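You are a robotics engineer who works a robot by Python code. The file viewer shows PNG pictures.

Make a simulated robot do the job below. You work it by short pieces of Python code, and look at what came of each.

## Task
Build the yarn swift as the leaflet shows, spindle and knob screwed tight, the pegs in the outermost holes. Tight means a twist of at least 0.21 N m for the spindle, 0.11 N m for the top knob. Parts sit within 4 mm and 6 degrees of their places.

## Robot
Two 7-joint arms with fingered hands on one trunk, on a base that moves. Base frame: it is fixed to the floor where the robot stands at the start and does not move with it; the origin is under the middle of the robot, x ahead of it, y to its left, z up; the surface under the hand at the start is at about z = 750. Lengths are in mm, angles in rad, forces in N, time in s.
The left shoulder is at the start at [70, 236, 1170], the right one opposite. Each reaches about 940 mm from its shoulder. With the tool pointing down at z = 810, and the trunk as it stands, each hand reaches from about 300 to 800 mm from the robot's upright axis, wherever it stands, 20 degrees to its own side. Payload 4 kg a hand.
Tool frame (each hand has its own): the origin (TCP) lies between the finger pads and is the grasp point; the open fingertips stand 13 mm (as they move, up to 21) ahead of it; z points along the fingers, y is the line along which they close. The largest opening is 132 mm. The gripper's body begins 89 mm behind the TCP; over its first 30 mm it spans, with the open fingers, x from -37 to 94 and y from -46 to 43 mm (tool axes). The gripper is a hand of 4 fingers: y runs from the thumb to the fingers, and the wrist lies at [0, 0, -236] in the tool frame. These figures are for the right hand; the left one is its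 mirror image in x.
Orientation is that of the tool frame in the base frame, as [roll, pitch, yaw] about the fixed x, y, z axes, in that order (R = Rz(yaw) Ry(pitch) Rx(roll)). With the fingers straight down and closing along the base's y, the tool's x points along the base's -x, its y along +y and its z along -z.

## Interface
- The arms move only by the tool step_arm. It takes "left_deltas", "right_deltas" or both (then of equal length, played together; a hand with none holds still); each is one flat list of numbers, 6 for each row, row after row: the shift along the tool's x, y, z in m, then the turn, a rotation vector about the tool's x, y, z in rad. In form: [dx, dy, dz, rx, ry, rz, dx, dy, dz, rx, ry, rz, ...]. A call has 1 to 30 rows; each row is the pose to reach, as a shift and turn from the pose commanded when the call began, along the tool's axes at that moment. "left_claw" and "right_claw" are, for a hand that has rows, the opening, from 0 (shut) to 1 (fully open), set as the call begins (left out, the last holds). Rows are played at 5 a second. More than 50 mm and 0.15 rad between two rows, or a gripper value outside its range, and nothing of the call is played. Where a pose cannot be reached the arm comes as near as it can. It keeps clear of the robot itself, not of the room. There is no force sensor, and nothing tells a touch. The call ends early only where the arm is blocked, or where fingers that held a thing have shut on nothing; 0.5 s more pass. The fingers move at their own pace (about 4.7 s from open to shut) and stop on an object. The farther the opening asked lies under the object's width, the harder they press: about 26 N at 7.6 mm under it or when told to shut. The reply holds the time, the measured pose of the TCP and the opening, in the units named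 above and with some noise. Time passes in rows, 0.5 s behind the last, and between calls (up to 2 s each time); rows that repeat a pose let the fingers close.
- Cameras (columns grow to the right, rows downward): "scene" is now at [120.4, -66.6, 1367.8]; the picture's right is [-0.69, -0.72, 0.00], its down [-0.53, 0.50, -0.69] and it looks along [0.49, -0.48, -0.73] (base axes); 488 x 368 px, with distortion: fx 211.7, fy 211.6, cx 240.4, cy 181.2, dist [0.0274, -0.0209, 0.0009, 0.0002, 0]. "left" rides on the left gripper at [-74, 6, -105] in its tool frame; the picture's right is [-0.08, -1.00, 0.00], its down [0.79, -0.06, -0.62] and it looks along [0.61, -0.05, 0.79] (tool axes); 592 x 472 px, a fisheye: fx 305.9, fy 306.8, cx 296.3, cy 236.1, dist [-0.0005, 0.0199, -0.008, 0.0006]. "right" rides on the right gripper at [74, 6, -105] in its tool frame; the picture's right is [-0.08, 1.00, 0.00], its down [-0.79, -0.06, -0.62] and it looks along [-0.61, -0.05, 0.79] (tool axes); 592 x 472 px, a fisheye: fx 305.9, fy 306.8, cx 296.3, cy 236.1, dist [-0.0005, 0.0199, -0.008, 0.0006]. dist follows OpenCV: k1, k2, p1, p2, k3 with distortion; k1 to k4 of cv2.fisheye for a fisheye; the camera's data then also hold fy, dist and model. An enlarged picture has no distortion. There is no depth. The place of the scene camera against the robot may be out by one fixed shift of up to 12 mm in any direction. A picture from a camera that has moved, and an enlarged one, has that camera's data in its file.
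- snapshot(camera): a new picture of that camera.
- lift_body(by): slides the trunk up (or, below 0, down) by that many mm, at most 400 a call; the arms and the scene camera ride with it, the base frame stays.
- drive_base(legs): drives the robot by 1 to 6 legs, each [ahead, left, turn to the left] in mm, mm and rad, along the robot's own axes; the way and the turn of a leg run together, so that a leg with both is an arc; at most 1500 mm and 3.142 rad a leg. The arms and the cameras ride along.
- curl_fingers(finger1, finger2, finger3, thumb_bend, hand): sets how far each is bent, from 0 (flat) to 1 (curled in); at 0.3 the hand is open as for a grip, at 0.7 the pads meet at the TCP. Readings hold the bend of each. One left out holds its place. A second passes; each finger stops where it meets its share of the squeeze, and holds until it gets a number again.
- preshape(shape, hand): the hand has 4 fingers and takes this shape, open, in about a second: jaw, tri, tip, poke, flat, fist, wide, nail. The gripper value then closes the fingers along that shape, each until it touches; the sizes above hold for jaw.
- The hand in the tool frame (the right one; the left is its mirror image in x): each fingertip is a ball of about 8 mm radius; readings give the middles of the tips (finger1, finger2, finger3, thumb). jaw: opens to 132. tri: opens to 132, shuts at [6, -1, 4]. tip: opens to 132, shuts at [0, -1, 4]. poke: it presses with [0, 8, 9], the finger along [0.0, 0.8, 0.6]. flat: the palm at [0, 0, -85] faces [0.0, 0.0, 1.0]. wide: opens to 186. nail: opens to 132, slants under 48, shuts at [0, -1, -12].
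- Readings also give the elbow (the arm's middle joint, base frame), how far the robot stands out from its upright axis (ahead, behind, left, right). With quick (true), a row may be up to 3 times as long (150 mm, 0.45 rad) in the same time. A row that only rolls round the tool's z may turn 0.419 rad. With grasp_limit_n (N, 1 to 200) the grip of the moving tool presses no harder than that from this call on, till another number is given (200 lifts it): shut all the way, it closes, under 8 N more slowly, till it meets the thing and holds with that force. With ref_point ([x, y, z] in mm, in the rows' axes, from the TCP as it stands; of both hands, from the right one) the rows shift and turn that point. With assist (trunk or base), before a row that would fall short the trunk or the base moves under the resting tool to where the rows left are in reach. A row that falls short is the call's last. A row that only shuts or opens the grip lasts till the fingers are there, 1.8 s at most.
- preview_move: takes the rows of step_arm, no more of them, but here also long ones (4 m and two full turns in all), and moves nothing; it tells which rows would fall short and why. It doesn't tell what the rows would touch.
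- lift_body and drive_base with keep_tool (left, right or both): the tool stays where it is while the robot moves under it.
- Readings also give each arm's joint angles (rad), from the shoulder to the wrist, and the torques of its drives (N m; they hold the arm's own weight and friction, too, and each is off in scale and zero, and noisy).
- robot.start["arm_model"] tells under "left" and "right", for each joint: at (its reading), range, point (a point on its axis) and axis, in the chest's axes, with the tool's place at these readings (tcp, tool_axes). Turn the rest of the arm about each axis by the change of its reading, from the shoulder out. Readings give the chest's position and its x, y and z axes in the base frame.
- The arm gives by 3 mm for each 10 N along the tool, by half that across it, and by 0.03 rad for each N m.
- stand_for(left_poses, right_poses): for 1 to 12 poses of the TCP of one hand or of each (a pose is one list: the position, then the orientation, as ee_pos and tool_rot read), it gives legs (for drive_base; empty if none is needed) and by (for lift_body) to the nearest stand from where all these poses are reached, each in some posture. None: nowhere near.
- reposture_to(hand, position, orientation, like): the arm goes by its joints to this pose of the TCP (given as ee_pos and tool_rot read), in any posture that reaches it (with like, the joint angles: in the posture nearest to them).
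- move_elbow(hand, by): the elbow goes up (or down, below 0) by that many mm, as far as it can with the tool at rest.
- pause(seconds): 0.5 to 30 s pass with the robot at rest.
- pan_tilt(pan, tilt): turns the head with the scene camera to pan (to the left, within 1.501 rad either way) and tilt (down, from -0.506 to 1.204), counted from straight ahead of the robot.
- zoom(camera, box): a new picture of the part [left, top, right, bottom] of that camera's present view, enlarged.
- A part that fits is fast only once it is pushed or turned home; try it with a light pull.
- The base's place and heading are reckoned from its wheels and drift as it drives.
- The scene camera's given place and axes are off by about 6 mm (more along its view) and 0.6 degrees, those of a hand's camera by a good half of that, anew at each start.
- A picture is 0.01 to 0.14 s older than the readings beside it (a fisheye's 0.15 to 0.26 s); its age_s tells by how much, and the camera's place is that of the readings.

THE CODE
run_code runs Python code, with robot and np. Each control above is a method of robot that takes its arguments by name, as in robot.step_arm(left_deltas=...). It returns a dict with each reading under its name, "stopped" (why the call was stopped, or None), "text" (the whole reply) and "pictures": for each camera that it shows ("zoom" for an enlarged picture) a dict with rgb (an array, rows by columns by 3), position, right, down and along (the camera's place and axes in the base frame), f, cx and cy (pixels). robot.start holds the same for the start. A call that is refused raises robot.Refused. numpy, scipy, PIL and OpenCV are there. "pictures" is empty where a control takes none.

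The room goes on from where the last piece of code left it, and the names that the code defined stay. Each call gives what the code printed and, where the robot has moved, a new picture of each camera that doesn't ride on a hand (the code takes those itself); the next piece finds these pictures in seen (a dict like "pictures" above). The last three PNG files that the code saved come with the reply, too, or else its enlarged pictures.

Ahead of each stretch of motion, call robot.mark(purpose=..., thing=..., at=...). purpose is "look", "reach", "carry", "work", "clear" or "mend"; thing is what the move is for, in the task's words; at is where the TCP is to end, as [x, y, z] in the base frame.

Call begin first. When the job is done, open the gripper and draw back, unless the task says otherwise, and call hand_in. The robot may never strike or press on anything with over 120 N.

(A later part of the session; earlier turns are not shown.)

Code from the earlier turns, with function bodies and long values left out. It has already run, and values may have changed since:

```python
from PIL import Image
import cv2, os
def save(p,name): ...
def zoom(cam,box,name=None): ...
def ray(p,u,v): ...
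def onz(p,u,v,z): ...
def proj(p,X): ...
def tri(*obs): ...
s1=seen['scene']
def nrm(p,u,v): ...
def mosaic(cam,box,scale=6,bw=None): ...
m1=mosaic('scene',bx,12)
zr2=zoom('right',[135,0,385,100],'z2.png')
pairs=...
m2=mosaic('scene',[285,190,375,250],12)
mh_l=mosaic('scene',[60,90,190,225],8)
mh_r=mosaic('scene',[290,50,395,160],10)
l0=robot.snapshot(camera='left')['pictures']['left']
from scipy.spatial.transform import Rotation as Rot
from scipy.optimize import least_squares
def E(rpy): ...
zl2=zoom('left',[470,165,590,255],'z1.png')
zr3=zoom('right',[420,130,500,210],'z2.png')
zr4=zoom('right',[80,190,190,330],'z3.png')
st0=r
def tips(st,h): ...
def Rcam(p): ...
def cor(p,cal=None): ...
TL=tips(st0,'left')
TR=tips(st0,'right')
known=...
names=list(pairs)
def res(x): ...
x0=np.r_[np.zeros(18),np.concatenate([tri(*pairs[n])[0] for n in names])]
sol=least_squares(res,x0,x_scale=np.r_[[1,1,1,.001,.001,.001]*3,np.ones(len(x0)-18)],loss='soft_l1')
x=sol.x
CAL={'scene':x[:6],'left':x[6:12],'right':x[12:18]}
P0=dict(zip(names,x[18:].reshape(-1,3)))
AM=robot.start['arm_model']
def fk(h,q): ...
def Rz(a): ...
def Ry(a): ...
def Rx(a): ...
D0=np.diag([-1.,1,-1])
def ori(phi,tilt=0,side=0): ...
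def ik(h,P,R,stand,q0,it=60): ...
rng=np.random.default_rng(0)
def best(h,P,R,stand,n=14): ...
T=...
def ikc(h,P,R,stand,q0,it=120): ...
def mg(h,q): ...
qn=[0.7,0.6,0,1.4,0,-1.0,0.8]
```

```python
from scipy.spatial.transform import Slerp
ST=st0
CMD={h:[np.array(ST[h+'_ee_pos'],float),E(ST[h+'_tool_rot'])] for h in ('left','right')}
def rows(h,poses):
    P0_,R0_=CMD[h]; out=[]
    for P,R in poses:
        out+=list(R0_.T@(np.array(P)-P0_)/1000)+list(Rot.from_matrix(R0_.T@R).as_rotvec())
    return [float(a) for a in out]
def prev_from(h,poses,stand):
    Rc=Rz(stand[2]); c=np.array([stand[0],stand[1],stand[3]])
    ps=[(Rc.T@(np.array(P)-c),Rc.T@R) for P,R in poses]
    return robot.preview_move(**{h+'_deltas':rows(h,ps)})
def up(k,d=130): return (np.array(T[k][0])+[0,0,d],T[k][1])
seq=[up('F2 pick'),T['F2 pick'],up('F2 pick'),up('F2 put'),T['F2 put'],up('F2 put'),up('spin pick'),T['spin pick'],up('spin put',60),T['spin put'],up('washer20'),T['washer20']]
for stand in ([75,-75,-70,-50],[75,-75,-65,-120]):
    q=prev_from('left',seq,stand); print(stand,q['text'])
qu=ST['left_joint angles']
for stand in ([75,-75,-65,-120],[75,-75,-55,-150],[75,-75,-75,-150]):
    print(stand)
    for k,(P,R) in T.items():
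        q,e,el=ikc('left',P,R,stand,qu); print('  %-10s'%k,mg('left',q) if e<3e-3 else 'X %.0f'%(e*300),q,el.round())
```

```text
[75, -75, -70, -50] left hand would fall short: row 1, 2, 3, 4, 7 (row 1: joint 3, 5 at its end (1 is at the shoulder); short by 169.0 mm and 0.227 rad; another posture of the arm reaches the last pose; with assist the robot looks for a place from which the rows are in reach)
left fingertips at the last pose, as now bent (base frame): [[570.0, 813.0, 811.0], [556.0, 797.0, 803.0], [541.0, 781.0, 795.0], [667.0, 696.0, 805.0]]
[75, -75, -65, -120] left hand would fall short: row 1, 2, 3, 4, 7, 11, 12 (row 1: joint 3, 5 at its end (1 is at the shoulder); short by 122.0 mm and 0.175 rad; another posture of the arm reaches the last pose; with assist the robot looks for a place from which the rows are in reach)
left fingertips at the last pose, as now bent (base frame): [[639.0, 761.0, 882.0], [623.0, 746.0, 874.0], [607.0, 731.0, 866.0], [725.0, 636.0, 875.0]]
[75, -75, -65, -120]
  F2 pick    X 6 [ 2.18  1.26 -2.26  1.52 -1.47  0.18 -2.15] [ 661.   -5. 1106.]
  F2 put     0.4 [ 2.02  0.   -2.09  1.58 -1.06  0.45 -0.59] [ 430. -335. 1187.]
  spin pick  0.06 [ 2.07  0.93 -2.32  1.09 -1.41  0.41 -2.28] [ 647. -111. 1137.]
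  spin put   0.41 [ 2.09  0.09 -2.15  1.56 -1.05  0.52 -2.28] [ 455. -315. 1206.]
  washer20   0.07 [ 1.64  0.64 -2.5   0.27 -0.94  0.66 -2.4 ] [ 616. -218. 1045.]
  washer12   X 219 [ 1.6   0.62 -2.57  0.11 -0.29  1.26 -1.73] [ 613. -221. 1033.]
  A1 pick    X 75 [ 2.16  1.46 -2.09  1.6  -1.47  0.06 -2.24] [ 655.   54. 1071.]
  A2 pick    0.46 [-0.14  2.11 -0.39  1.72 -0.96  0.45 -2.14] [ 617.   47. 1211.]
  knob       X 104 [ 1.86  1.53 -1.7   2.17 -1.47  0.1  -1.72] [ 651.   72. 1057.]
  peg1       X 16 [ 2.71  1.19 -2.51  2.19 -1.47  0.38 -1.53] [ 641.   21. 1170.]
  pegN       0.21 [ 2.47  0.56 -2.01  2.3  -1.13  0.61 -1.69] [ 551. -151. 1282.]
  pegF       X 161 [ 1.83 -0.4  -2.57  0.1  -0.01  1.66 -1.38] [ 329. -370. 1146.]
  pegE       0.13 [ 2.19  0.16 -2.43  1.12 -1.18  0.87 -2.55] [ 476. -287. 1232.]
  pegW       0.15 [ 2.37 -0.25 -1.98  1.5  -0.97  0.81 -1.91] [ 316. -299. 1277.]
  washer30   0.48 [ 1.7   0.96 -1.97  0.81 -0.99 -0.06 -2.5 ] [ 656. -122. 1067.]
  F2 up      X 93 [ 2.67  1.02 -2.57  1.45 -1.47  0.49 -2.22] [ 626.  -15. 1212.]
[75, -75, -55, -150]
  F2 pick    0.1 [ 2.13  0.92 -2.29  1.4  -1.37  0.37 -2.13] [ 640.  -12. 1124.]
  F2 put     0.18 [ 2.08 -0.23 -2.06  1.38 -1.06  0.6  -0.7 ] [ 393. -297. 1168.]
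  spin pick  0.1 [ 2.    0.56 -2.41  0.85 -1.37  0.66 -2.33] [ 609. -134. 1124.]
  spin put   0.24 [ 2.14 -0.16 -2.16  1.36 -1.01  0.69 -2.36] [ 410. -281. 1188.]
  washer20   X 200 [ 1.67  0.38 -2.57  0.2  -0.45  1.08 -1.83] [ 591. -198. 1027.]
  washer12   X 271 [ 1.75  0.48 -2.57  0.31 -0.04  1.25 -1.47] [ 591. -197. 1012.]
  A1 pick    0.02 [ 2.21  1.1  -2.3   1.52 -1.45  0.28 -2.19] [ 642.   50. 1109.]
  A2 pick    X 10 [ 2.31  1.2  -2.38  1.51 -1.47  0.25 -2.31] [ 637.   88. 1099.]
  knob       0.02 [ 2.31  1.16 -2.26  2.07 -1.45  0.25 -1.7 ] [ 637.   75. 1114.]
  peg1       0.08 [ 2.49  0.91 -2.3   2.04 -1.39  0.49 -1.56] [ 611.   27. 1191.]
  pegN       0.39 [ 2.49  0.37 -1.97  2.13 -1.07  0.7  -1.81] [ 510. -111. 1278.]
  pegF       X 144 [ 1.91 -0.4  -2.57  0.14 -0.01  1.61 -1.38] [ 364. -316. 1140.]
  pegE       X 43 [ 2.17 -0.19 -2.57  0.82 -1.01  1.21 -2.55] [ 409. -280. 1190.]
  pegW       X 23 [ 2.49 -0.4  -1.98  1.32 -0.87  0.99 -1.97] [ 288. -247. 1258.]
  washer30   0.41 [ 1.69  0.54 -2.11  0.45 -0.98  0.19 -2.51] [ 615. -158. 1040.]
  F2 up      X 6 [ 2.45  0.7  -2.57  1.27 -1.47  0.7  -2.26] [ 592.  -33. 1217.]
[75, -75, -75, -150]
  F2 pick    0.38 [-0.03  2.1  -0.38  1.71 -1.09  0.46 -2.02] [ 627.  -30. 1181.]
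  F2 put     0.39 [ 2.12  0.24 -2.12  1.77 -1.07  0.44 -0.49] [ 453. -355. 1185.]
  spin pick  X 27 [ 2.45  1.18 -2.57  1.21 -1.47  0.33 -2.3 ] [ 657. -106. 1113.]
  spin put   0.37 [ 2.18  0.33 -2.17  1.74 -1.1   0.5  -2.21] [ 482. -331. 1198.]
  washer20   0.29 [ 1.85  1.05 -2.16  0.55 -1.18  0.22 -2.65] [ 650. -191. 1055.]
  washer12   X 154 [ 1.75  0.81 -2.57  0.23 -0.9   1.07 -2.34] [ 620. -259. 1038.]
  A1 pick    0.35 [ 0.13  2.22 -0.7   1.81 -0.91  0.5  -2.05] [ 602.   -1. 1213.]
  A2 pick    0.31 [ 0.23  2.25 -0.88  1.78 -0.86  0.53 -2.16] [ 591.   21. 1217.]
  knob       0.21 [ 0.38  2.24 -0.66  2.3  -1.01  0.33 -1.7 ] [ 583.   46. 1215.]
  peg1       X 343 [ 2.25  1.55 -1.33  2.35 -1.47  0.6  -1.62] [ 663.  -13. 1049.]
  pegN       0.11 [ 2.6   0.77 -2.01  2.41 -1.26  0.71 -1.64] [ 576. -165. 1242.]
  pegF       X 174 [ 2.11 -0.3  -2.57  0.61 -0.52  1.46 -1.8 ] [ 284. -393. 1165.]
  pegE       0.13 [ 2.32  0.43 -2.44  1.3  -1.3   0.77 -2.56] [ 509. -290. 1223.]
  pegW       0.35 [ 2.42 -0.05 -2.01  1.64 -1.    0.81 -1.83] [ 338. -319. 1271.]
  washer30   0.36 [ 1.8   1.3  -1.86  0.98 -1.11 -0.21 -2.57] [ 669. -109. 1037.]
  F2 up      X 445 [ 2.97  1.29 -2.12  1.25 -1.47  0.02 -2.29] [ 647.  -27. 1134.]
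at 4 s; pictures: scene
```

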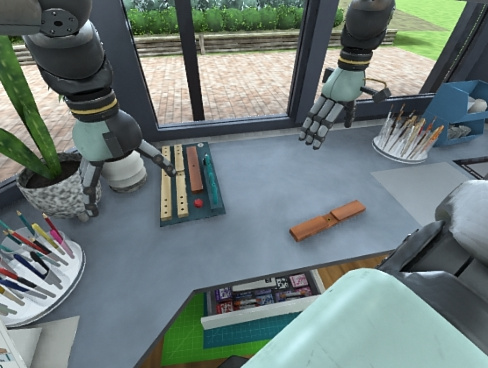

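```python
stand=[75,-75,-78,240]
T['F2 up']=([773,-265,955],ori(-20)); T['pegN']=([350,-358,925],ori(-80))
for k,(P,R) in T.items():
    q,e,el=ikc('left',P,R,stand,qn); print('  %-10s'%k,mg('left',q) if e<3e-3 else 'X %.0f'%(e*300),q,el.round())
print('pot',onz(cor(mh_l),705,700,760),onz(cor(mh_l),520,822,750),onz(cor(mh_l),640,510,870))
def show(st,hs=('left',)):
    print('t',st['clock'],'stopped',st['stopped'],'chest',st['chest position'])
    for h in hs:
        print(h,st[h+'_ee_pos'],st[h+'_tool_rot'],'gap',st[h+'_finger_gap'],'\n q',st[h+'_joint angles'],'\n tau',st[h+'_joint torques'],'\n tips',st[h+'_fingertips'],'elbow',st[h+'_elbow'])
    for k in st:
        if k not in robot.start: print('   *',k,st[k])
th=np.radians(-78); d=(Rz(39)@np.array([73,-75,0]))/(np.sin(th/2)/(th/2))
robot.mark(purpose='reach',thing='upper foot',at=[773,-265,773])
ST=robot.drive_base(legs=[[float(d[0]),float(d[1]),float(th)]]); show(ST); print(ST['robot x, y, heading'])
if not ST['stopped']:
    ST=robot.lift_body(by=240); show(ST,('left','right'))
    ST=robot.pan_tilt(pan=0.65,tilt=1.0)
```

```text
F2 pick    0.57 [ 0.21  0.24  0.96  1.13  0.3  -1.43  1.3 ] [ 443. -154. 1088.]
  F2 put     0.21 [ 0.23 -0.19 -0.32  1.16  0.68 -1.4   2.46] [ 269. -212. 1086.]
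  spin pick  0.64 [ 0.44  0.39  0.82  0.8   0.4  -1.37  1.3 ] [ 504. -208. 1136.]
  spin put   0.37 [ 0.23 -0.04 -0.19  1.3  -0.18 -1.53  1.57] [ 326. -202. 1078.]
  washer20   X 87 [ 0.65  0.74  0.66  0.03  0.   -0.64  1.65] [ 573. -186. 1188.]
  washer12   X 120 [ 0.65  0.78  0.68  0.03  0.   -0.8   1.64] [ 581. -180. 1194.]
  A1 pick    0.56 [ 0.15  0.22  1.09  1.19  0.32 -1.45  1.16] [ 434. -134. 1082.]
  A2 pick    0.57 [ 0.14  0.26  1.21  1.15  0.34 -1.43  1.02] [ 449. -123. 1086.]
  knob       0.27 [-0.07 -0.13  0.93  1.67  0.4  -1.52  1.25] [ 301.  -90. 1061.]
  peg1       0.25 [-0.21 -0.02  0.59  1.92  0.54 -1.76  1.47] [ 321.  -44. 1063.]
  pegN       0.08 [-0.27  0.24 -0.3   2.23  0.41 -1.93  1.5 ] [ 380.  -15. 1074.]
  pegF       X 13 [ 0.96 -0.22 -0.15  0.4   0.01 -1.37  1.79] [ 304. -418. 1289.]
  pegE       0.27 [ 0.44  0.08  0.09  1.29  0.21 -1.74  1.21] [ 389. -256. 1109.]
  pegW       0.2 [ 0.26 -0.13 -0.73  1.52  0.32 -1.81  1.61] [ 279. -212. 1085.]
  washer30   X 61 [ 0.6   0.69  0.65  0.1  -0.   -0.45  1.69] [ 557. -184. 1170.]
  F2 up      0.06 [ 0.15  0.28  0.93  1.63  0.1  -1.95  1.53] [ 454. -134. 1089.]
pot [885.76 -99.34 760.  ] [859.6    2.89 750.  ] [ 903.47 -105.24  870.  ]
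t 7.3 stopped None chest [65.5, -75.1, 1170.0]
left [120.4, -556.5, 1079.3] [3.14, 0.001, 1.761] gap 131.9 
 q [2.395, 0.03, -1.993, 1.571, -1.175, 0.826, -1.609] 
 tau [15.78, 4.78, 5.8, -7.09, 0.01, -0.18, 0.11] 
 tips [[-22.9, 74.1, 4.5], [-0.2, 73.7, 5.1], [22.8, 74.2, 5.2], [-0.1, -75.7, 4.4]] elbow [343.8, -349.5, 1415.4]
[73.0, -76.2, -1.379]
t 10.8 stopped None chest [62.0, -75.7, 1408.5]
left [119.8, -558.1, 1317.9] [3.14, 0.001, 1.761] gap 131.9 
 q [2.393, 0.033, -1.993, 1.573, -1.175, 0.824, -1.611] 
 tau [16.37, 5.61, 5.91, -6.42, -0.13, -0.14, 0.08] 
 tips [[-22.9, 74.1, 4.5], [-0.2, 73.7, 5.1], [22.8, 74.2, 5.2], [-0.1, -75.7, 4.4]] elbow [347.0, -345.3, 1654.0]
right [-353.4, -558.1, 1328.6] [3.139, 0.0, 1.762] gap 132.1 
 q [0.003, 2.306, 0.051, 1.834, -1.396, 0.714, 0.347] 
 tau [6.43, 13.6, 7.2, -5.06, -0.07, 0.01, -0.1] 
 tips [[22.9, 74.0, 5.3], [-0.2, 74.1, 4.9], [-22.7, 74.4, 4.8], [-0.6, -75.5, 4.3]] elbow [-391.5, -267.0, 1645.9]
at 13 s; pictures: scene
```

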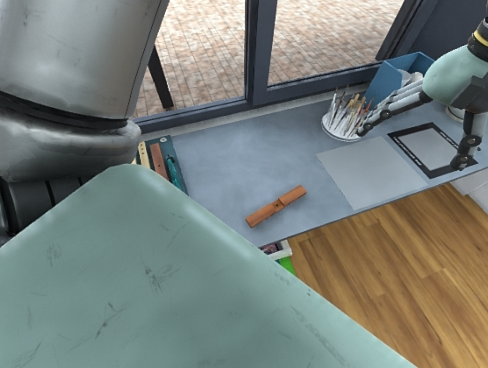

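```python
c1=cor(m1)
for n,(u,v) in dict(hole=(500.5,440),fl=(412,220),fr=(522,205),nl=(475,740),nr=(611,717)).items(): print(n,onz(c1,u,v,776.8))
def snap(cam,name=None):
    p=robot.snapshot(camera=cam)['pictures'][cam]; p['cam']=cam; p['st']=ST
    if name: save(p,name)
    return p
def zat(cam,X,half=None,name=None):
    b=snap(cam); u,v=proj(cor(b),X)[0]
    Hh,Ww=b['rgb'].shape[:2]
    hw=half or (41 if cam=='scene' else 50); hh=hw*0.75 if cam=='scene' else hw
    u=np.clip(u,hw,Ww-hw); v=np.clip(v,hh,Hh-hh)
    p=zoom(cam,[int(u-hw),int(v-hh),int(u+hw),int(v+hh)],name); p['cam']=cam; p['st']=ST
    return p
zsA=zat('scene',P0['F1 hole'],name='z1.png'); print('pred',proj(cor(zsA),[P0[k] for k in ('F1 hole','F1 a','F1 b','F1 c','F1 d')]))
def rpy(R): return [float(a) for a in Rot.from_matrix(R).as_euler('xyz')]
um=Rz(-19.86)[:,0]; vm=Rz(-19.86)[:,1]
F2c=onz(c1,500.5,440,776.8); g=F2c-60*um; print(g)
P=np.r_[g[:2],950.]; R=ori(-19.86)
robot.mark(purpose='reach',thing='upper foot',at=[float(g[0]),float(g[1]),778])
ST=robot.reposture_to(hand='left',position=[float(a) for a in P],orientation=rpy(R),like=[0.15,0.28,0.93,1.63,0.1,-1.93,1.53]); show(ST)
CMD['left']=[P,R]
la=snap('left','l.png')
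```

```text
hole [ 830.82 -285.7   776.8 ]
fl [ 978.02 -315.88  776.8 ]
fr [ 963.15 -357.34  776.8 ]
nl [ 697.07 -214.    776.8 ]
nr [ 682.05 -254.92  776.8 ]
pred [[246.62 190.  ]
 [ 58.39 266.02]
 [ 94.68 316.23]
 [386.11  66.06]
 [425.28 107.25]]
[ 774.39 -265.32  776.8 ]
t 21.0 stopped None chest [64.4, -73.7, 1410.2]
left [774.4, -265.5, 950.0] [-3.139, -0.001, 2.797] gap 132.0 
 q [0.15, 0.309, 0.951, 1.566, 0.164, -1.916, 1.466] 
 tau [7.6, 13.74, 0.84, 6.23, 0.05, -0.09, 0.11] 
 tips [[-22.9, 74.1, 4.5], [-0.2, 73.7, 5.1], [22.8, 74.2, 5.2], [-0.1, -75.7, 4.4]] elbow [455.6, -140.3, 1092.3]
at 21 s; pictures: scene, z1.png, l.png
```

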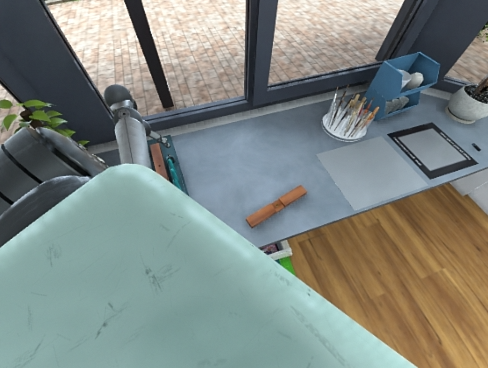

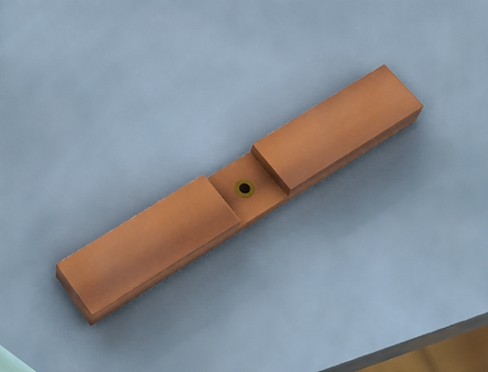

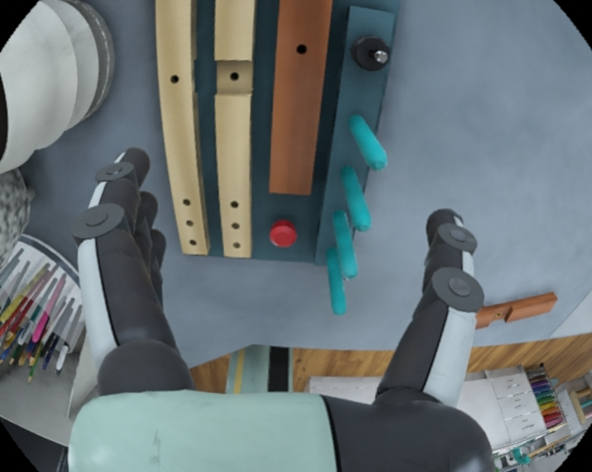

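```python
def ortho(p,O,ex,ey,w,h,sc=8):
    "picture of the plane through O: columns along ex, rows along -ey; O in the middle"
    c=cor(p); W=int(w*sc);H=int(h*sc)
    a,b=np.meshgrid((np.arange(W)-W/2)/sc,-(np.arange(H)-H/2)/sc)
    X=np.array(O)+a.reshape(-1,1)*np.array(ex)+b.reshape(-1,1)*np.array(ey)
    uv=proj(c,X).reshape(H,W,2).astype(np.float32)
    return cv2.remap(np.ascontiguousarray(p['rgb']),uv[...,0],uv[...,1],cv2.INTER_CUBIC)
def hole(p,X,r=5,win=26):
    sc=8; im=ortho(p,X,[1,0,0],[0,1,0],win,win,sc).astype(np.float32)
    g=cv2.GaussianBlur(im[...,0],(0,0),1.2); n=g.shape[0]
    an=np.linspace(0,2*np.pi,48,endpoint=False)
    from scipy.ndimage import map_coordinates as mc
    yy,xx=np.mgrid[-int((r+2)*sc):int((r+2)*sc)+1,-int((r+2)*sc):int((r+2)*sc)+1]; rr=np.hypot(xx,yy)/sc
    k=((rr>r)&(rr<r+1.6)).astype(np.float32);k/=k.sum(); k2=((rr<r-0.3)&(rr>r-2.5)).astype(np.float32); k-=k2/k2.sum()
    resp=cv2.filter2D(g,-1,k,borderType=cv2.BORDER_REPLICATE); m=int(r*sc); resp[:m]=resp[-m:]=-1e9; resp[:,:m]=resp[:,-m:]=-1e9
    cy,cx=np.unravel_index(resp.argmax(),resp.shape); cx=float(cx);cy=float(cy); r0=r*sc
    for it in range(3):
        rs=np.linspace(r0-10,r0+10,81)
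        prof=mc(g,[cy+np.outer(np.sin(an),rs),cx+np.outer(np.cos(an),rs)],order=1,mode='nearest')
        d=np.gradient(prof,axis=1); re=rs[d.argmax(1)]
        px=cx+re*np.cos(an);py=cy+re*np.sin(an)
        so=least_squares(lambda a:np.hypot(px-a[0],py-a[1])-a[2],[cx,cy,r0],loss='soft_l1',f_scale=0.5); cx,cy,r0=so.x
    Y=np.array(X)+[(cx-n/2)/sc,-(cy-n/2)/sc,0]
    return Y,proj(cor(p),Y)[0],r0/sc,np.median(np.abs(so.fun))/sc
PT={'F2 h':np.array([830.8,-285.7,776.8]),'A1 c':np.array([823.5,-218.2,764.]),'A2 c':np.array([842.8,-164.5,773.])}
for k in ('A1 h4','A1 h5','A1 h6','A2 h5'): PT[k]=P0[k].copy()
PT['A2 h4']=P0['A2 h5']+30*um; PT['A2 h6']=P0['A2 h5']-30*um
OBS=[]
def look_holes(cam,keys,r=4.7):
    for k in keys:
        z=zat(cam,PT[k]); Y,uv,rr,e=hole(z,PT[k],r); print(k,Y,'d',Y-PT[k],'r %.2f e %.2f'%(rr,e),uv)
        OBS.append((k,z,uv[0],uv[1],e))
look_holes('left',list(PT))
zsp=zat('left',[816.6,-342.6,805],name='z1.png'); zpg=zat('left',[672,-290,850],half=105,name='z2.png'); zkn=zat('left',[655,-222,775],name='z3.png')
```

```text
F2 h [ 831.16 -285.61  776.8 ] d [0.36 0.09 0.  ] r 4.18 e 0.06 [295.91 328.58]
A1 c [ 823.37 -218.62  764.  ] d [-0.13 -0.42  0.  ] r 4.37 e 0.01 [327.58 341.15]
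A2 c [ 842.63 -165.46  773.  ] d [-0.17 -0.96  0.  ] r 4.35 e 0.02 [348.94 349.04]
A1 h4 [ 693.85 -171.98  774.35] d [ 3.91 -1.98  0.  ] r 4.71 e 0.03 [315.94 293.15]
A1 h5 [ 665.93 -161.97  774.29] d [ 4.13 -2.37  0.  ] r 4.72 e 0.03 [313.94 282.32]
A1 h6 [ 638.2  -151.74  774.05] d [ 4.44 -2.17  0.  ] r 4.71 e 0.03 [314.22 277.63]
A2 h5 [ 685.18 -109.19  774.28] d [ 3.95 -2.96  0.  ] r 4.71 e 0.03 [323.99 287.41]
A2 h4 [ 713.   -119.17  774.28] d [ 3.56 -2.74  0.  ] r 4.71 e 0.03 [326.5  296.31]
A2 h6 [657.43 -99.19 774.28] d [ 4.41 -3.15  0.  ] r 4.70 e 0.03 [324.63 279.81]
at 21 s; pictures: z1.png, z2.png, z3.png
```

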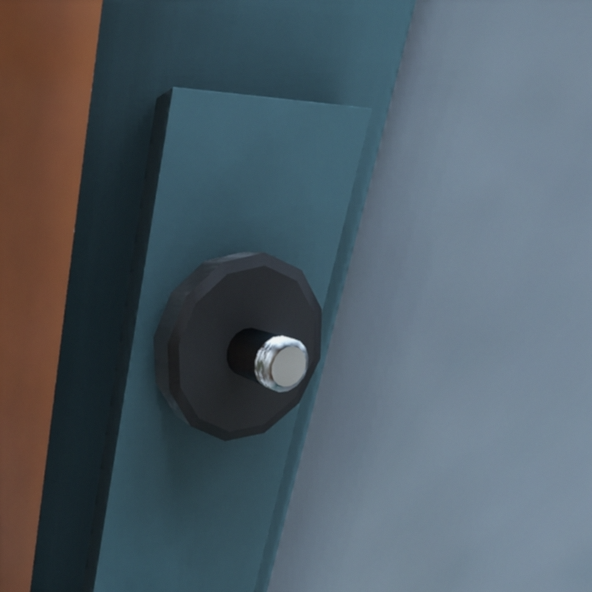

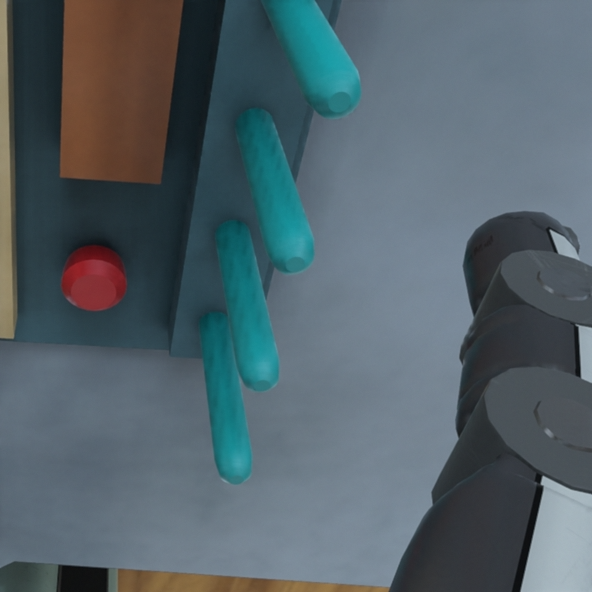

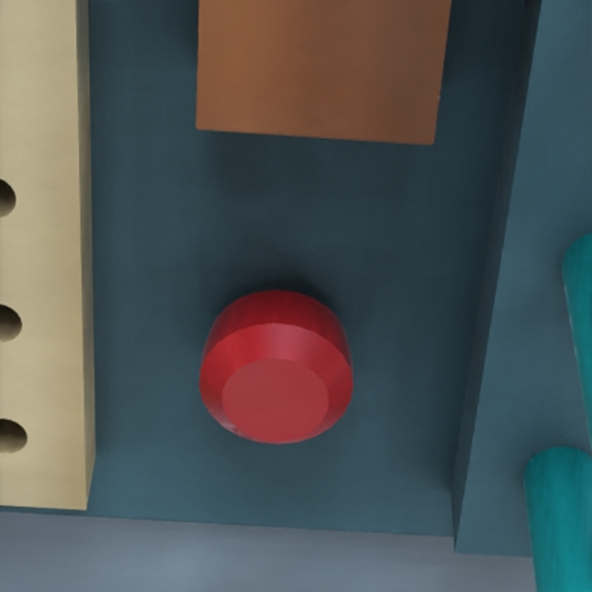

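```python
def path(h,wps,v=35,w=0.12,n=None,blend=True,start=None):
    "smooth rows through waypoints (rounded corners, eased ends)"
    S=start or CMD[h]
    Ps=np.array([S[0]]+[np.array(p,float) for p,_ in wps]); Rs=Rot.from_matrix(np.array([S[1]]+[R for _,R in wps]))
    seg=np.maximum(np.linalg.norm(np.diff(Ps,axis=0),axis=1)/v,(Rs[:-1].inv()*Rs[1:]).magnitude()/w)+1e-6
    s=np.r_[0,np.cumsum(seg)]; L=s[-1]; sl=Slerp(s,Rs)
    N=n or int(np.ceil(L+2.0)); N=max(N,1)
    sp=np.minimum(np.minimum(np.arange(1,N+1)/3.,np.arange(N,0,-1)/3.),1); t=np.cumsum(sp)/sp.sum()*L; t[-1]=L
    out=[]
    for ti in t:
        if blend and len(wps)>1:
            b=min(0.7,ti,L-ti); tt=np.linspace(ti-b,ti+b,9)
        else: tt=np.array([ti])
        out.append((np.array([np.interp(tt,s,Ps[:,k]).mean() for k in range(3)]),sl(min(ti,L)).as_matrix()))
    return out
LOG=[]
def play(left=None,right=None,lg=None,rg=None,**kw):
    global ST
    ps={k:list(v) for k,v in (('left',left),('right',right)) if v}
    N=max(len(v) for v in ps.values())
    for v in ps.values(): v+= [v[-1]]*(N-len(v))
    for i in range(0,N,30):
        a=dict(kw)
        for h,v in ps.items(): a[h+'_deltas']=rows(h,v[i:i+30])
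        if i==0:
            if lg is not None: a['left_claw']=float(lg/132)
            if rg is not None: a['right_claw']=float(rg/132)
        ST=robot.step_arm(**a); LOG.append(ST)
        for h,v in ps.items(): CMD[h]=[np.array(v[i:i+30][-1][0],float),v[i:i+30][-1][1]]
        bad=False
        for h in ps:
            dp=np.array(ST[h+'_ee_pos'])-CMD[h][0]; dr=Rot.from_matrix(E(ST[h+'_tool_rot'])@CMD[h][1].T).as_rotvec()
            print(h,'cmd',CMD[h][0],'err',dp,'mrad',(dr*1000).round(1),'gap',ST[h+'_finger_gap'])
        if ST['stopped'] or 'short' in ST['text']:
            print('!!',ST['text']); raise RuntimeError('stopped')
    return ST
def go(h,P,R=None,g=None,n=None,v=35,w=0.12,**kw):
    p=path(h,[(P,CMD[h][1] if R is None else R)],v=v,w=w,n=n)
    return play(**{h:p,('lg' if h=='left' else 'rg'):g},**kw)
def mark(p,t,at): robot.mark(purpose=p,thing=t,at=[float(a) for a in at])
go('left',np.r_[g[:2],903],g=52,n=12); show(ST)
lb=snap('left','l.png')
look_holes('left',list(PT))
zt=zoom('left',[290,150,470,420],'z1.png'); zt['cam']='left'
```

```text
left cmd [ 774.39 -265.32  903.  ] err [-1.39 -0.38 -0.1 ] mrad [-4.   2.5  2. ] gap 51.4
t 23.7 stopped None chest [64.2, -73.6, 1410.2]
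left [773.0, -265.7, 902.9] [-3.137, -0.001, 2.797] gap 51.4 
 q [0.145, 0.278, 0.963, 1.473, 0.173, -1.794, 1.449] 
 tau [6.71, 13.07, 0.27, 6.55, 0.05, -0.05, 0.05] 
 tips [[-22.8, 34.6, 4.6], [0.4, 34.2, 5.5], [22.8, 33.7, 3.7], [0.3, -34.4, 4.5]] elbow [447.4, -142.6, 1089.0]
   * left joints allow a turn about the tool's z of [5.585, -2.443]
F2 h [ 828.72 -284.91  776.8 ] d [-2.08  0.79  0.  ] r 4.10 e 0.09 [290.75 351.26]
A1 c [ 820.8  -218.14  764.  ] d [-2.7   0.06  0.  ] r 4.36 e 0.01 [334.38 356.73]
A2 c [ 839.86 -165.17  773.  ] d [-2.94 -0.67  0.  ] r 4.35 e 0.03 [361.7 367.9]
A1 h4 [ 691.71 -172.25  774.35] d [ 1.76 -2.25  0.  ] r 4.49 e 0.22 [321.38 288.88]
A1 h5 [ 659.75 -165.82  774.29] d [-2.04 -6.22  0.  ] r 4.65 e 0.44 [347.67 294.94]
A1 h6 [ 636.25 -151.96  774.05] d [ 2.5  -2.38  0.  ] r 4.70 e 0.03 [320.74 274.61]
A2 h5 [ 673.74 -111.87  774.28] d [-7.49 -5.63  0.  ] r 4.58 e 0.55 [366.88 310.03]
A2 h4 [ 701.52 -122.7   774.28] d [-7.93 -6.28  0.  ] r 4.77 e 0.35 [375.13 322.89]
A2 h6 [644.46 -90.2  774.28] d [-8.55  5.84  0.  ] r 3.80 e 0.49 [319.84 316.  ]
at 24 s; pictures: scene, l.png, z1.png
```

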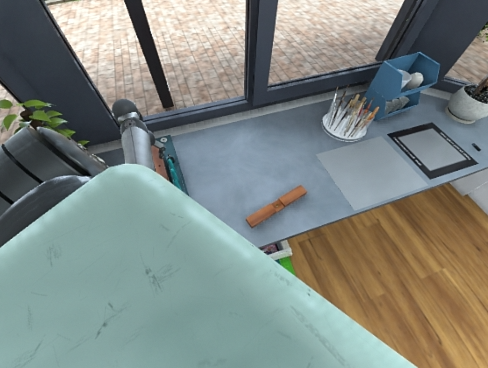

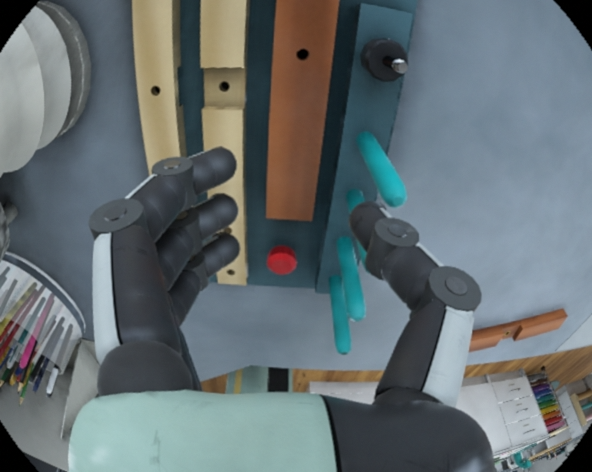

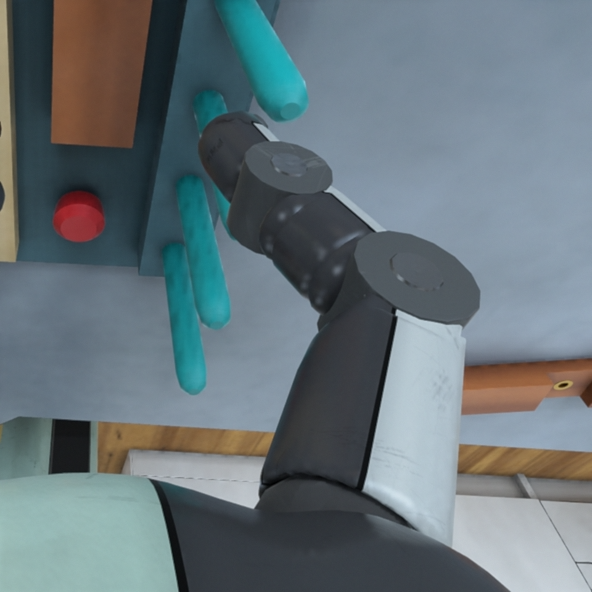

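```python
def camrel(p,h):
    st=p['st']; T_=np.array(st[h+'_ee_pos']);R=E(st[h+'_tool_rot'])
    print('cam',p['position'],'rel',R.T@(p['position']-T_),(R.T@p['right']).round(4).tolist(),(R.T@p['along']).round(4).tolist(),p['age_s'])
lc=snap('left')
for p in (la,lb,lc): camrel(p,'left')
OBS=OBS[:9]
look_holes('left',['F2 h','A1 c','A2 c','A1 h6'])
def intool(p,u,v,x,h='left'):
    o,d=ray(cor(p),u,v); st=p.get('st',ST); T_=np.array(st[h+'_ee_pos']);R=E(st[h+'_tool_rot'])
    o=R.T@(o-T_); d=R.T@d; return o+d*(x-o[0])/d[0]
for n,(u,v,x) in dict(pip=(417,268,-13),pipout=(480,295,-12),dip=(288,163,-12),dipout=(332,178,-11),base=(455,530,-5)).items(): print(n,intool(zt,u,v,x))
for n,(u,v,x) in dict(pip=(116,212,-34),pipout=(90,220,-34),dip=(171,166,-33),dipout=(152,170,-33),base=(98,385,-23)).items(): print(n,intool(lb,u,v,x))
print(ST['text'])
```

```text
cam [ 846.7 -285.3 1054.7] rel [ -74.63    5.52 -104.79] [-0.0758, -0.9971, -0.0004] [0.6149, -0.047, 0.7871] 0.216
cam [ 845.4 -284.8 1008. ] rel [ -74.49    6.   -105.2 ] [-0.0773, -0.997, 0.0009] [0.6151, -0.047, 0.787] 0.226
cam [ 845.4 -284.8 1008. ] rel [ -74.49    6.   -105.2 ] [-0.0773, -0.997, 0.0009] [0.6151, -0.047, 0.787] 0.226
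F2 h [ 828.72 -284.91  776.8 ] d [-2.08  0.79  0.  ] r 4.10 e 0.09 [290.75 351.25]
A1 c [ 820.8  -218.14  764.  ] d [-2.7   0.06  0.  ] r 4.36 e 0.01 [334.38 356.73]
A2 c [ 839.87 -165.18  773.  ] d [-2.93 -0.68  0.  ] r 4.34 e 0.03 [361.72 367.89]
A1 h6 [ 636.25 -151.96  774.05] d [ 2.5  -2.38  0.  ] r 4.71 e 0.03 [320.75 274.62]
pip [-13.   -49.26 -48.64]
pipout [-12.   -58.15 -52.88]
dip [-12.   -35.75 -19.86]
dipout [-11.   -44.44 -22.77]
base [ -5.   -40.8  -84.18]
pip [-34.    51.13 -49.78]
pipout [-34.    57.37 -53.8 ]
dip [-33.   45.7 -20.6]
dipout [-33.    51.46 -23.7 ]
base [-23.    41.07 -90.57]
clock: 23.7
left_ee_pos: [773.0, -265.7, 902.9]
left_tool_rot: [-3.137, -0.001, 2.797]
left_finger_gap: 51.4
left_shape: jaw
left_bend: [0.54, 0.54, 0.54, 0.54]
left_fingertips: [[-22.8, 34.6, 4.6], [0.4, 34.2, 5.5], [22.8, 33.7, 3.7], [0.3, -34.4, 4.5]]
left_joint angles: [0.145, 0.278, 0.963, 1.473, 0.173, -1.794, 1.449]
left_joint torques: [6.71, 13.07, 0.27, 6.55, 0.05, -0.05, 0.05]
left_elbow: [447.4, -142.6, 1089.0]
right_ee_pos: [-353.9, -558.0, 1329.5]
right_tool_rot: [3.139, 0.0, 1.762]
right_finger_gap: 132.1
right_shape: jaw
right_bend: [0.3, 0.3, 0.3, 0.3]
right_fingertips: [[22.9, 74.0, 5.3], [-0.2, 74.1, 4.9], [-22.7, 74.4, 4.8], [-0.6, -75.5, 4.3]]
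right_joint angles: [-0.003, 2.306, 0.047, 1.826, -1.393, 0.714, 0.34]
right_joint torques: [6.03, 13.37, 7.45, -4.87, 0.04, 0.0, 0.03]
right_elbow: [-391.6, -271.6, 1643.8]
left joints allow a turn about the tool's z of: [5.585, -2.443]
trunk travel left (down, up): [-889.0, 51.0]
robot x, y, heading: [73.0, -76.2, -1.379]
stands out: [442.0, 289.0, 747.0, 597.0]
chest position: [64.2, -73.6, 1410.2]
chest axes: [[0.1892, -0.9819, 0.0035], [0.9819, 0.1892, 0.0055], [-0.0061, 0.0024, 1.0]]
head pan, tilt: [0.649, 1.0]
at 24 s; pictures: 155_zoom.png, 157_zoom.png, 159_zoom.png
```

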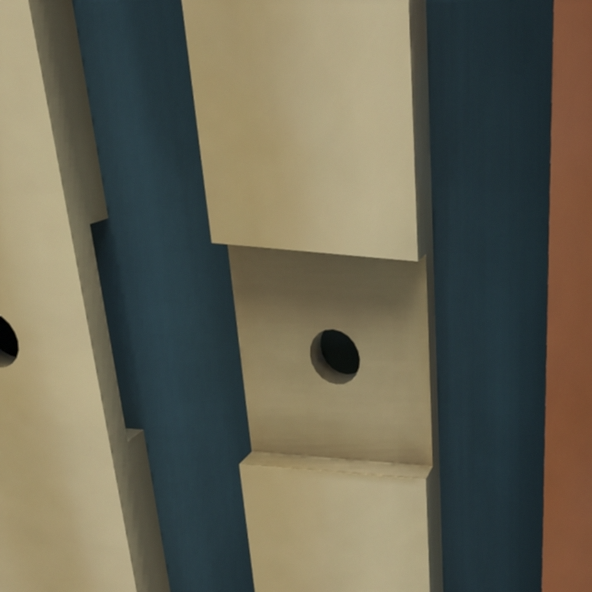

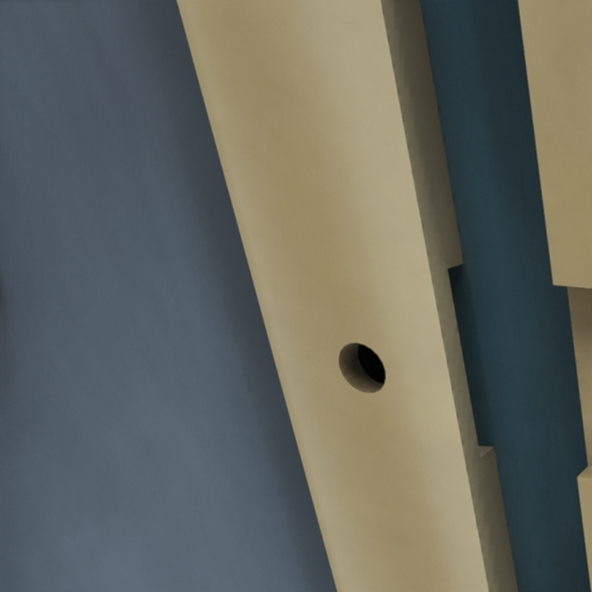

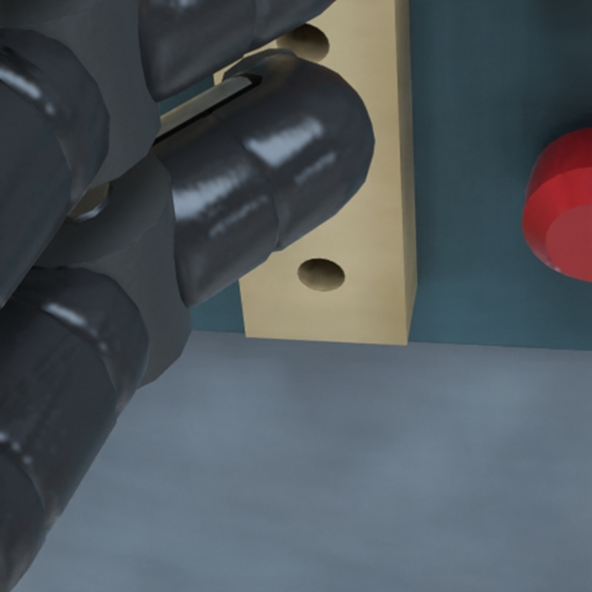

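```python
def grid(im,w,h,sc,step=10):
    im=im.copy(); H,W=im.shape[:2]; ov=im.copy()
    for a in np.arange(-(w/2//step)*step,w/2,step):
        x=int(round(W/2+a*sc)); cv2.line(ov,(x,0),(x,H),(255,255,0) if abs(a)>1e-6 else (255,0,0),1); cv2.putText(im,'%g'%a,(x+2,12),0,0.42,(255,255,255),1); cv2.putText(ov,'%g'%a,(x+2,12),0,0.42,(255,255,255),1)
    for b in np.arange(-(h/2//step)*step,h/2,step):
        y=int(round(H/2-b*sc)); cv2.line(ov,(0,y),(W,y),(255,255,0) if abs(b)>1e-6 else (255,0,0),1); cv2.putText(im,'%g'%b,(2,y-2),0,0.42,(255,255,255),1); cv2.putText(ov,'%g'%b,(2,y-2),0,0.42,(255,255,255),1)
    return cv2.addWeighted(im,0.6,ov,0.4,0)
def osave(p,O,ex,ey,w,h,sc,name,step=10):
    Image.fromarray(grid(ortho(p,O,ex,ey,w,h,sc),w,h,sc,step)).save(name)
F2b=np.array([828.72,-284.91,776.8])
zw=zoom('left',[195,0,425,130]); zw['cam']='left'; zw['st']=ST
osave(zw,F2b,-vm,um,180,200,6,'o1.png')
zsB=zat('scene',P0['F1 hole'])
for z in (zsA,zsB): print(hole(z,P0['F1 hole'],4.0),z['position'])
zsp2=zat('left',[816.6,-342.6,805],name='z1.png')
```

```text
(array([ 321.22, -557.55,  760.91]), array([244.21, 187.88]), np.float64(4.00756092039995), np.float64(0.0317557149478529)) [ 129.6 -176.9 1593.2]
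(array([ 321.19, -557.43,  760.91]), array([246.2 , 188.48]), np.float64(3.9918025108487014), np.float64(0.04919113203175485)) [ 131.9 -174.8 1593.5]
at 24 s; pictures: o1.png, z1.png
```

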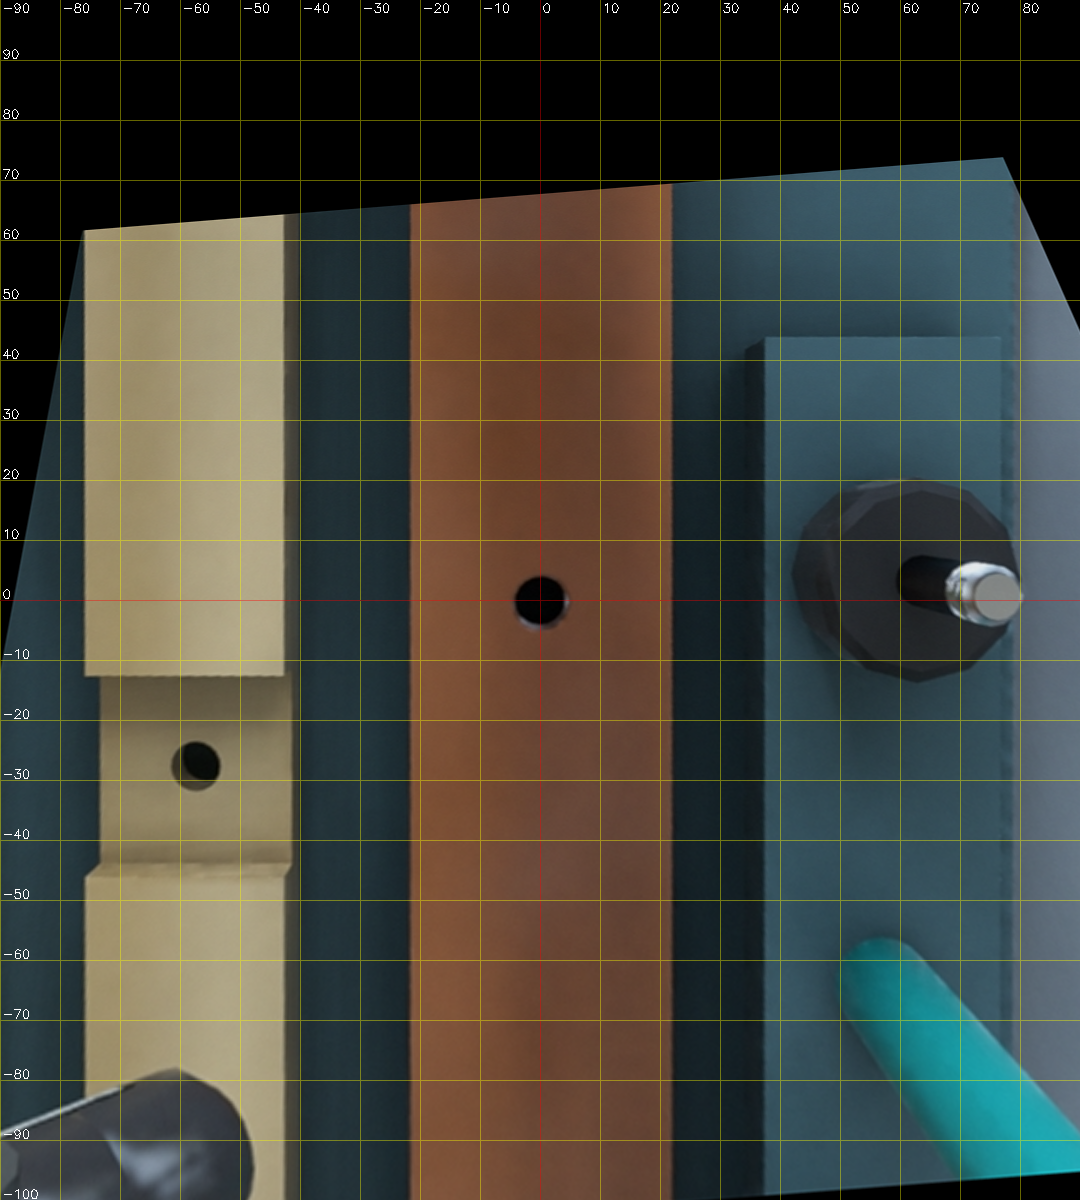

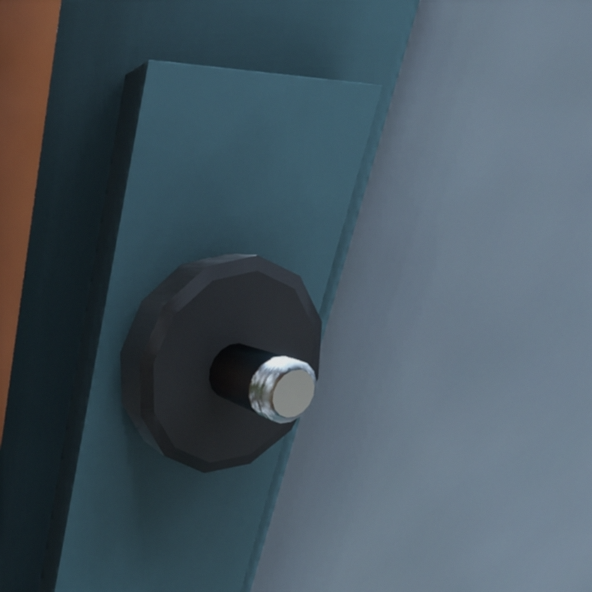

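```python
g=F2b+60*um
mark('reach','upper foot',np.r_[g[:2],773])
go('left',np.r_[g[:2],875])
def lift(by,**kw):
    global ST
    old=ST; ST=robot.lift_body(by=by,**kw)
    for h in ('left','right'):
        print(h,'moved',np.array(ST[h+'_ee_pos'])-old[h+'_ee_pos'],ST['stopped'])
        if kw.get('keep_tool') not in (h,'both'): CMD[h][0]=CMD[h][0]+[0,0,by]
lift(-60); show(ST)
ld=snap('left','l.png')
look_holes('left',['F2 h'])
zw=zoom('left',[170,0,440,200]); zw['cam']='left'; zw['st']=ST
osave(zw,np.r_[ST['left_ee_pos'][:2],775.5]+40*um,-vm,um,180,160,6,'o1.png')
```

```text
left cmd [ 885.15 -305.29  875.  ] err [-0.95  0.59  1.2 ] mrad [-2.1  1.8  2. ] gap 51.4
left moved [ -1.2  -0.8 -58.7] None
right moved [  0.2  -0.2 -59.7] None
t 26.7 stopped None chest [65.9, -72.8, 1350.8]
left [883.0, -305.5, 817.5] [-3.139, 0.001, 2.797] gap 51.4 
 q [0.436, 0.602, 0.894, 0.756, 0.082, -1.489, 1.496] 
 tau [11.14, 17.14, 0.09, 6.19, -0.01, -0.02, 0.08] 
 tips [[-22.8, 34.6, 4.6], [0.4, 34.2, 5.5], [22.8, 33.7, 3.7], [0.3, -34.4, 4.5]] elbow [555.1, -189.5, 1111.0]
F2 h [ 829.67 -285.66  776.8 ] d [-1.13  0.04  0.  ] r 4.52 e 0.03 [305.64 301.62]
at 27 s; pictures: scene, l.png, o1.png
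```

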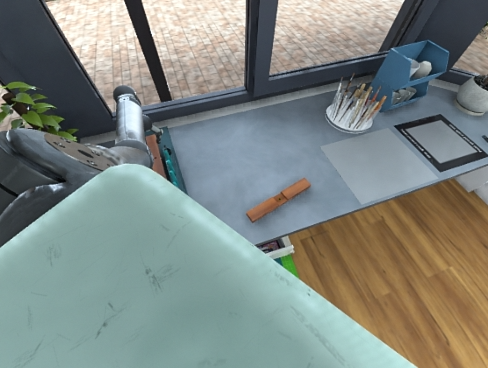

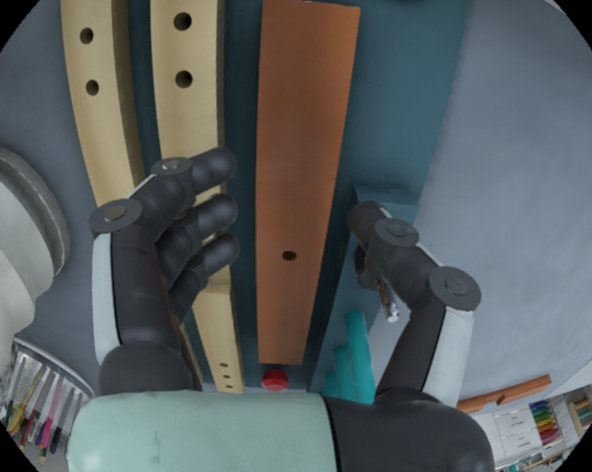

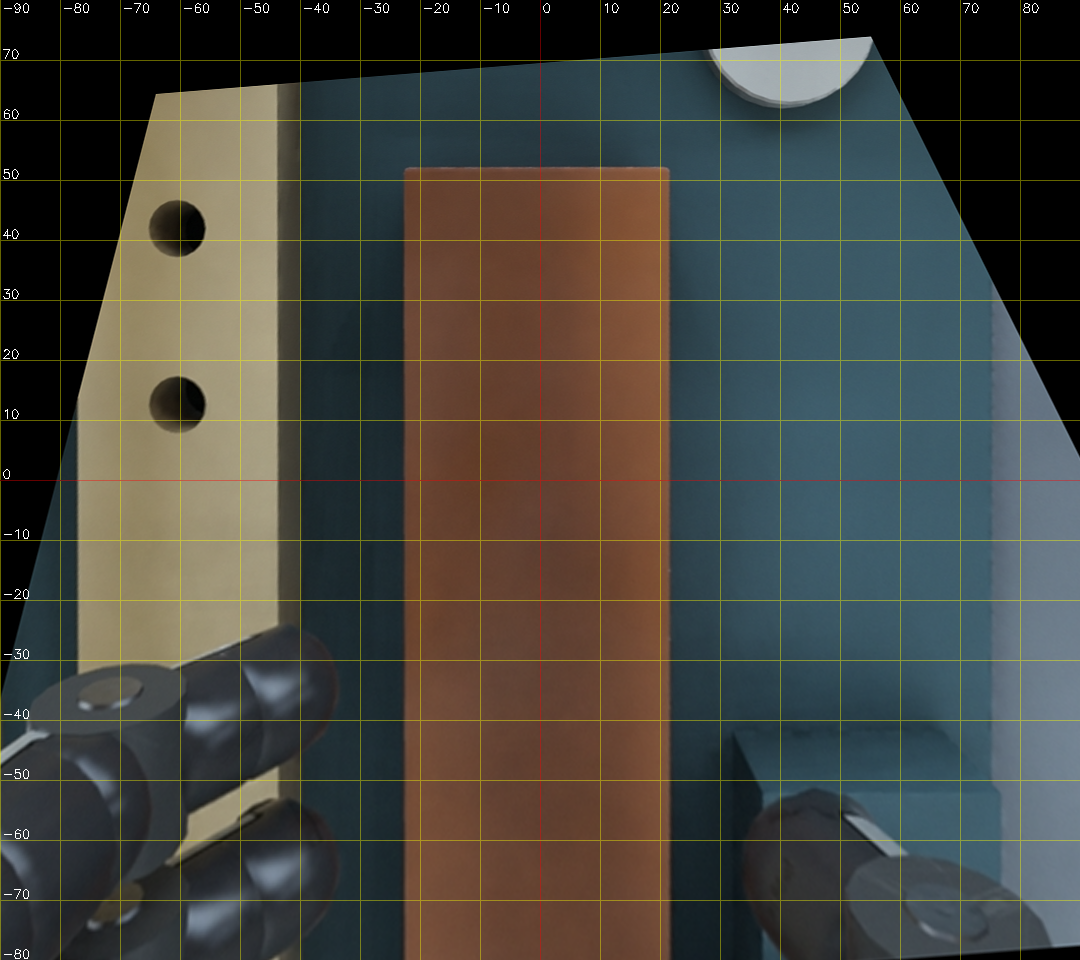

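```python
def pos(h): return np.array(ST[h+'_ee_pos'],float)
def rot(h): return E(ST[h+'_tool_rot'])
def sync(h): CMD[h][0]=pos(h)
def grip(h,gap,**kw):
    return play(**{h:[tuple(CMD[h])],('lg' if h=='left' else 'rg'):gap},**kw)
sync('left')
go('left',np.r_[pos('left')[:2],772.5]+0.3*vm+1*um,g=48,n=5); show(ST)
grip('left',0); show(ST)
le=snap('left','l.png')
```

```text
left cmd [ 884.04 -305.56  772.5 ] err [-0.64  0.76  0.3 ] mrad [-2.8 -0.1  2. ] gap 47.9
t 28.1 stopped None chest [65.7, -73.2, 1350.8]
left [883.4, -304.8, 772.8] [-3.139, 0.001, 2.797] gap 47.9 
 q [0.497, 0.656, 0.873, 0.499, 0.073, -1.306, 1.499] 
 tau [10.53, 16.75, 0.19, 5.27, 0.1, -0.06, 0.08] 
 tips [[-22.7, 32.1, 4.4], [0.0, 32.2, 4.4], [22.6, 31.4, 4.8], [0.0, -34.0, 3.8]] elbow [571.6, -196.9, 1127.6]
   * left joints allow a turn about the tool's z of [5.236, -2.094]
left cmd [ 884.04 -305.56  772.5 ] err [-0.64  0.16  0.4 ] mrad [-2.1  1.8  2. ] gap 38.9
t 29.9 stopped None chest [65.7, -73.0, 1350.8]
left [883.4, -305.4, 772.9] [-3.139, -0.001, 2.797] gap 38.9 
 q [0.51, 0.668, 0.866, 0.466, 0.072, -1.288, 1.501] 
 tau [11.07, 16.24, -0.05, 6.35, 0.0, 0.08, 0.1] 
 tips [[-22.5, 26.8, 5.5], [0.2, 27.4, 4.3], [23.3, 26.9, 4.7], [0.3, -29.7, 2.9]] elbow [571.6, -199.6, 1133.5]
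   * left joints allow a turn about the tool's z of [5.061, -1.92]
at 30 s; pictures: scene, l.png
```

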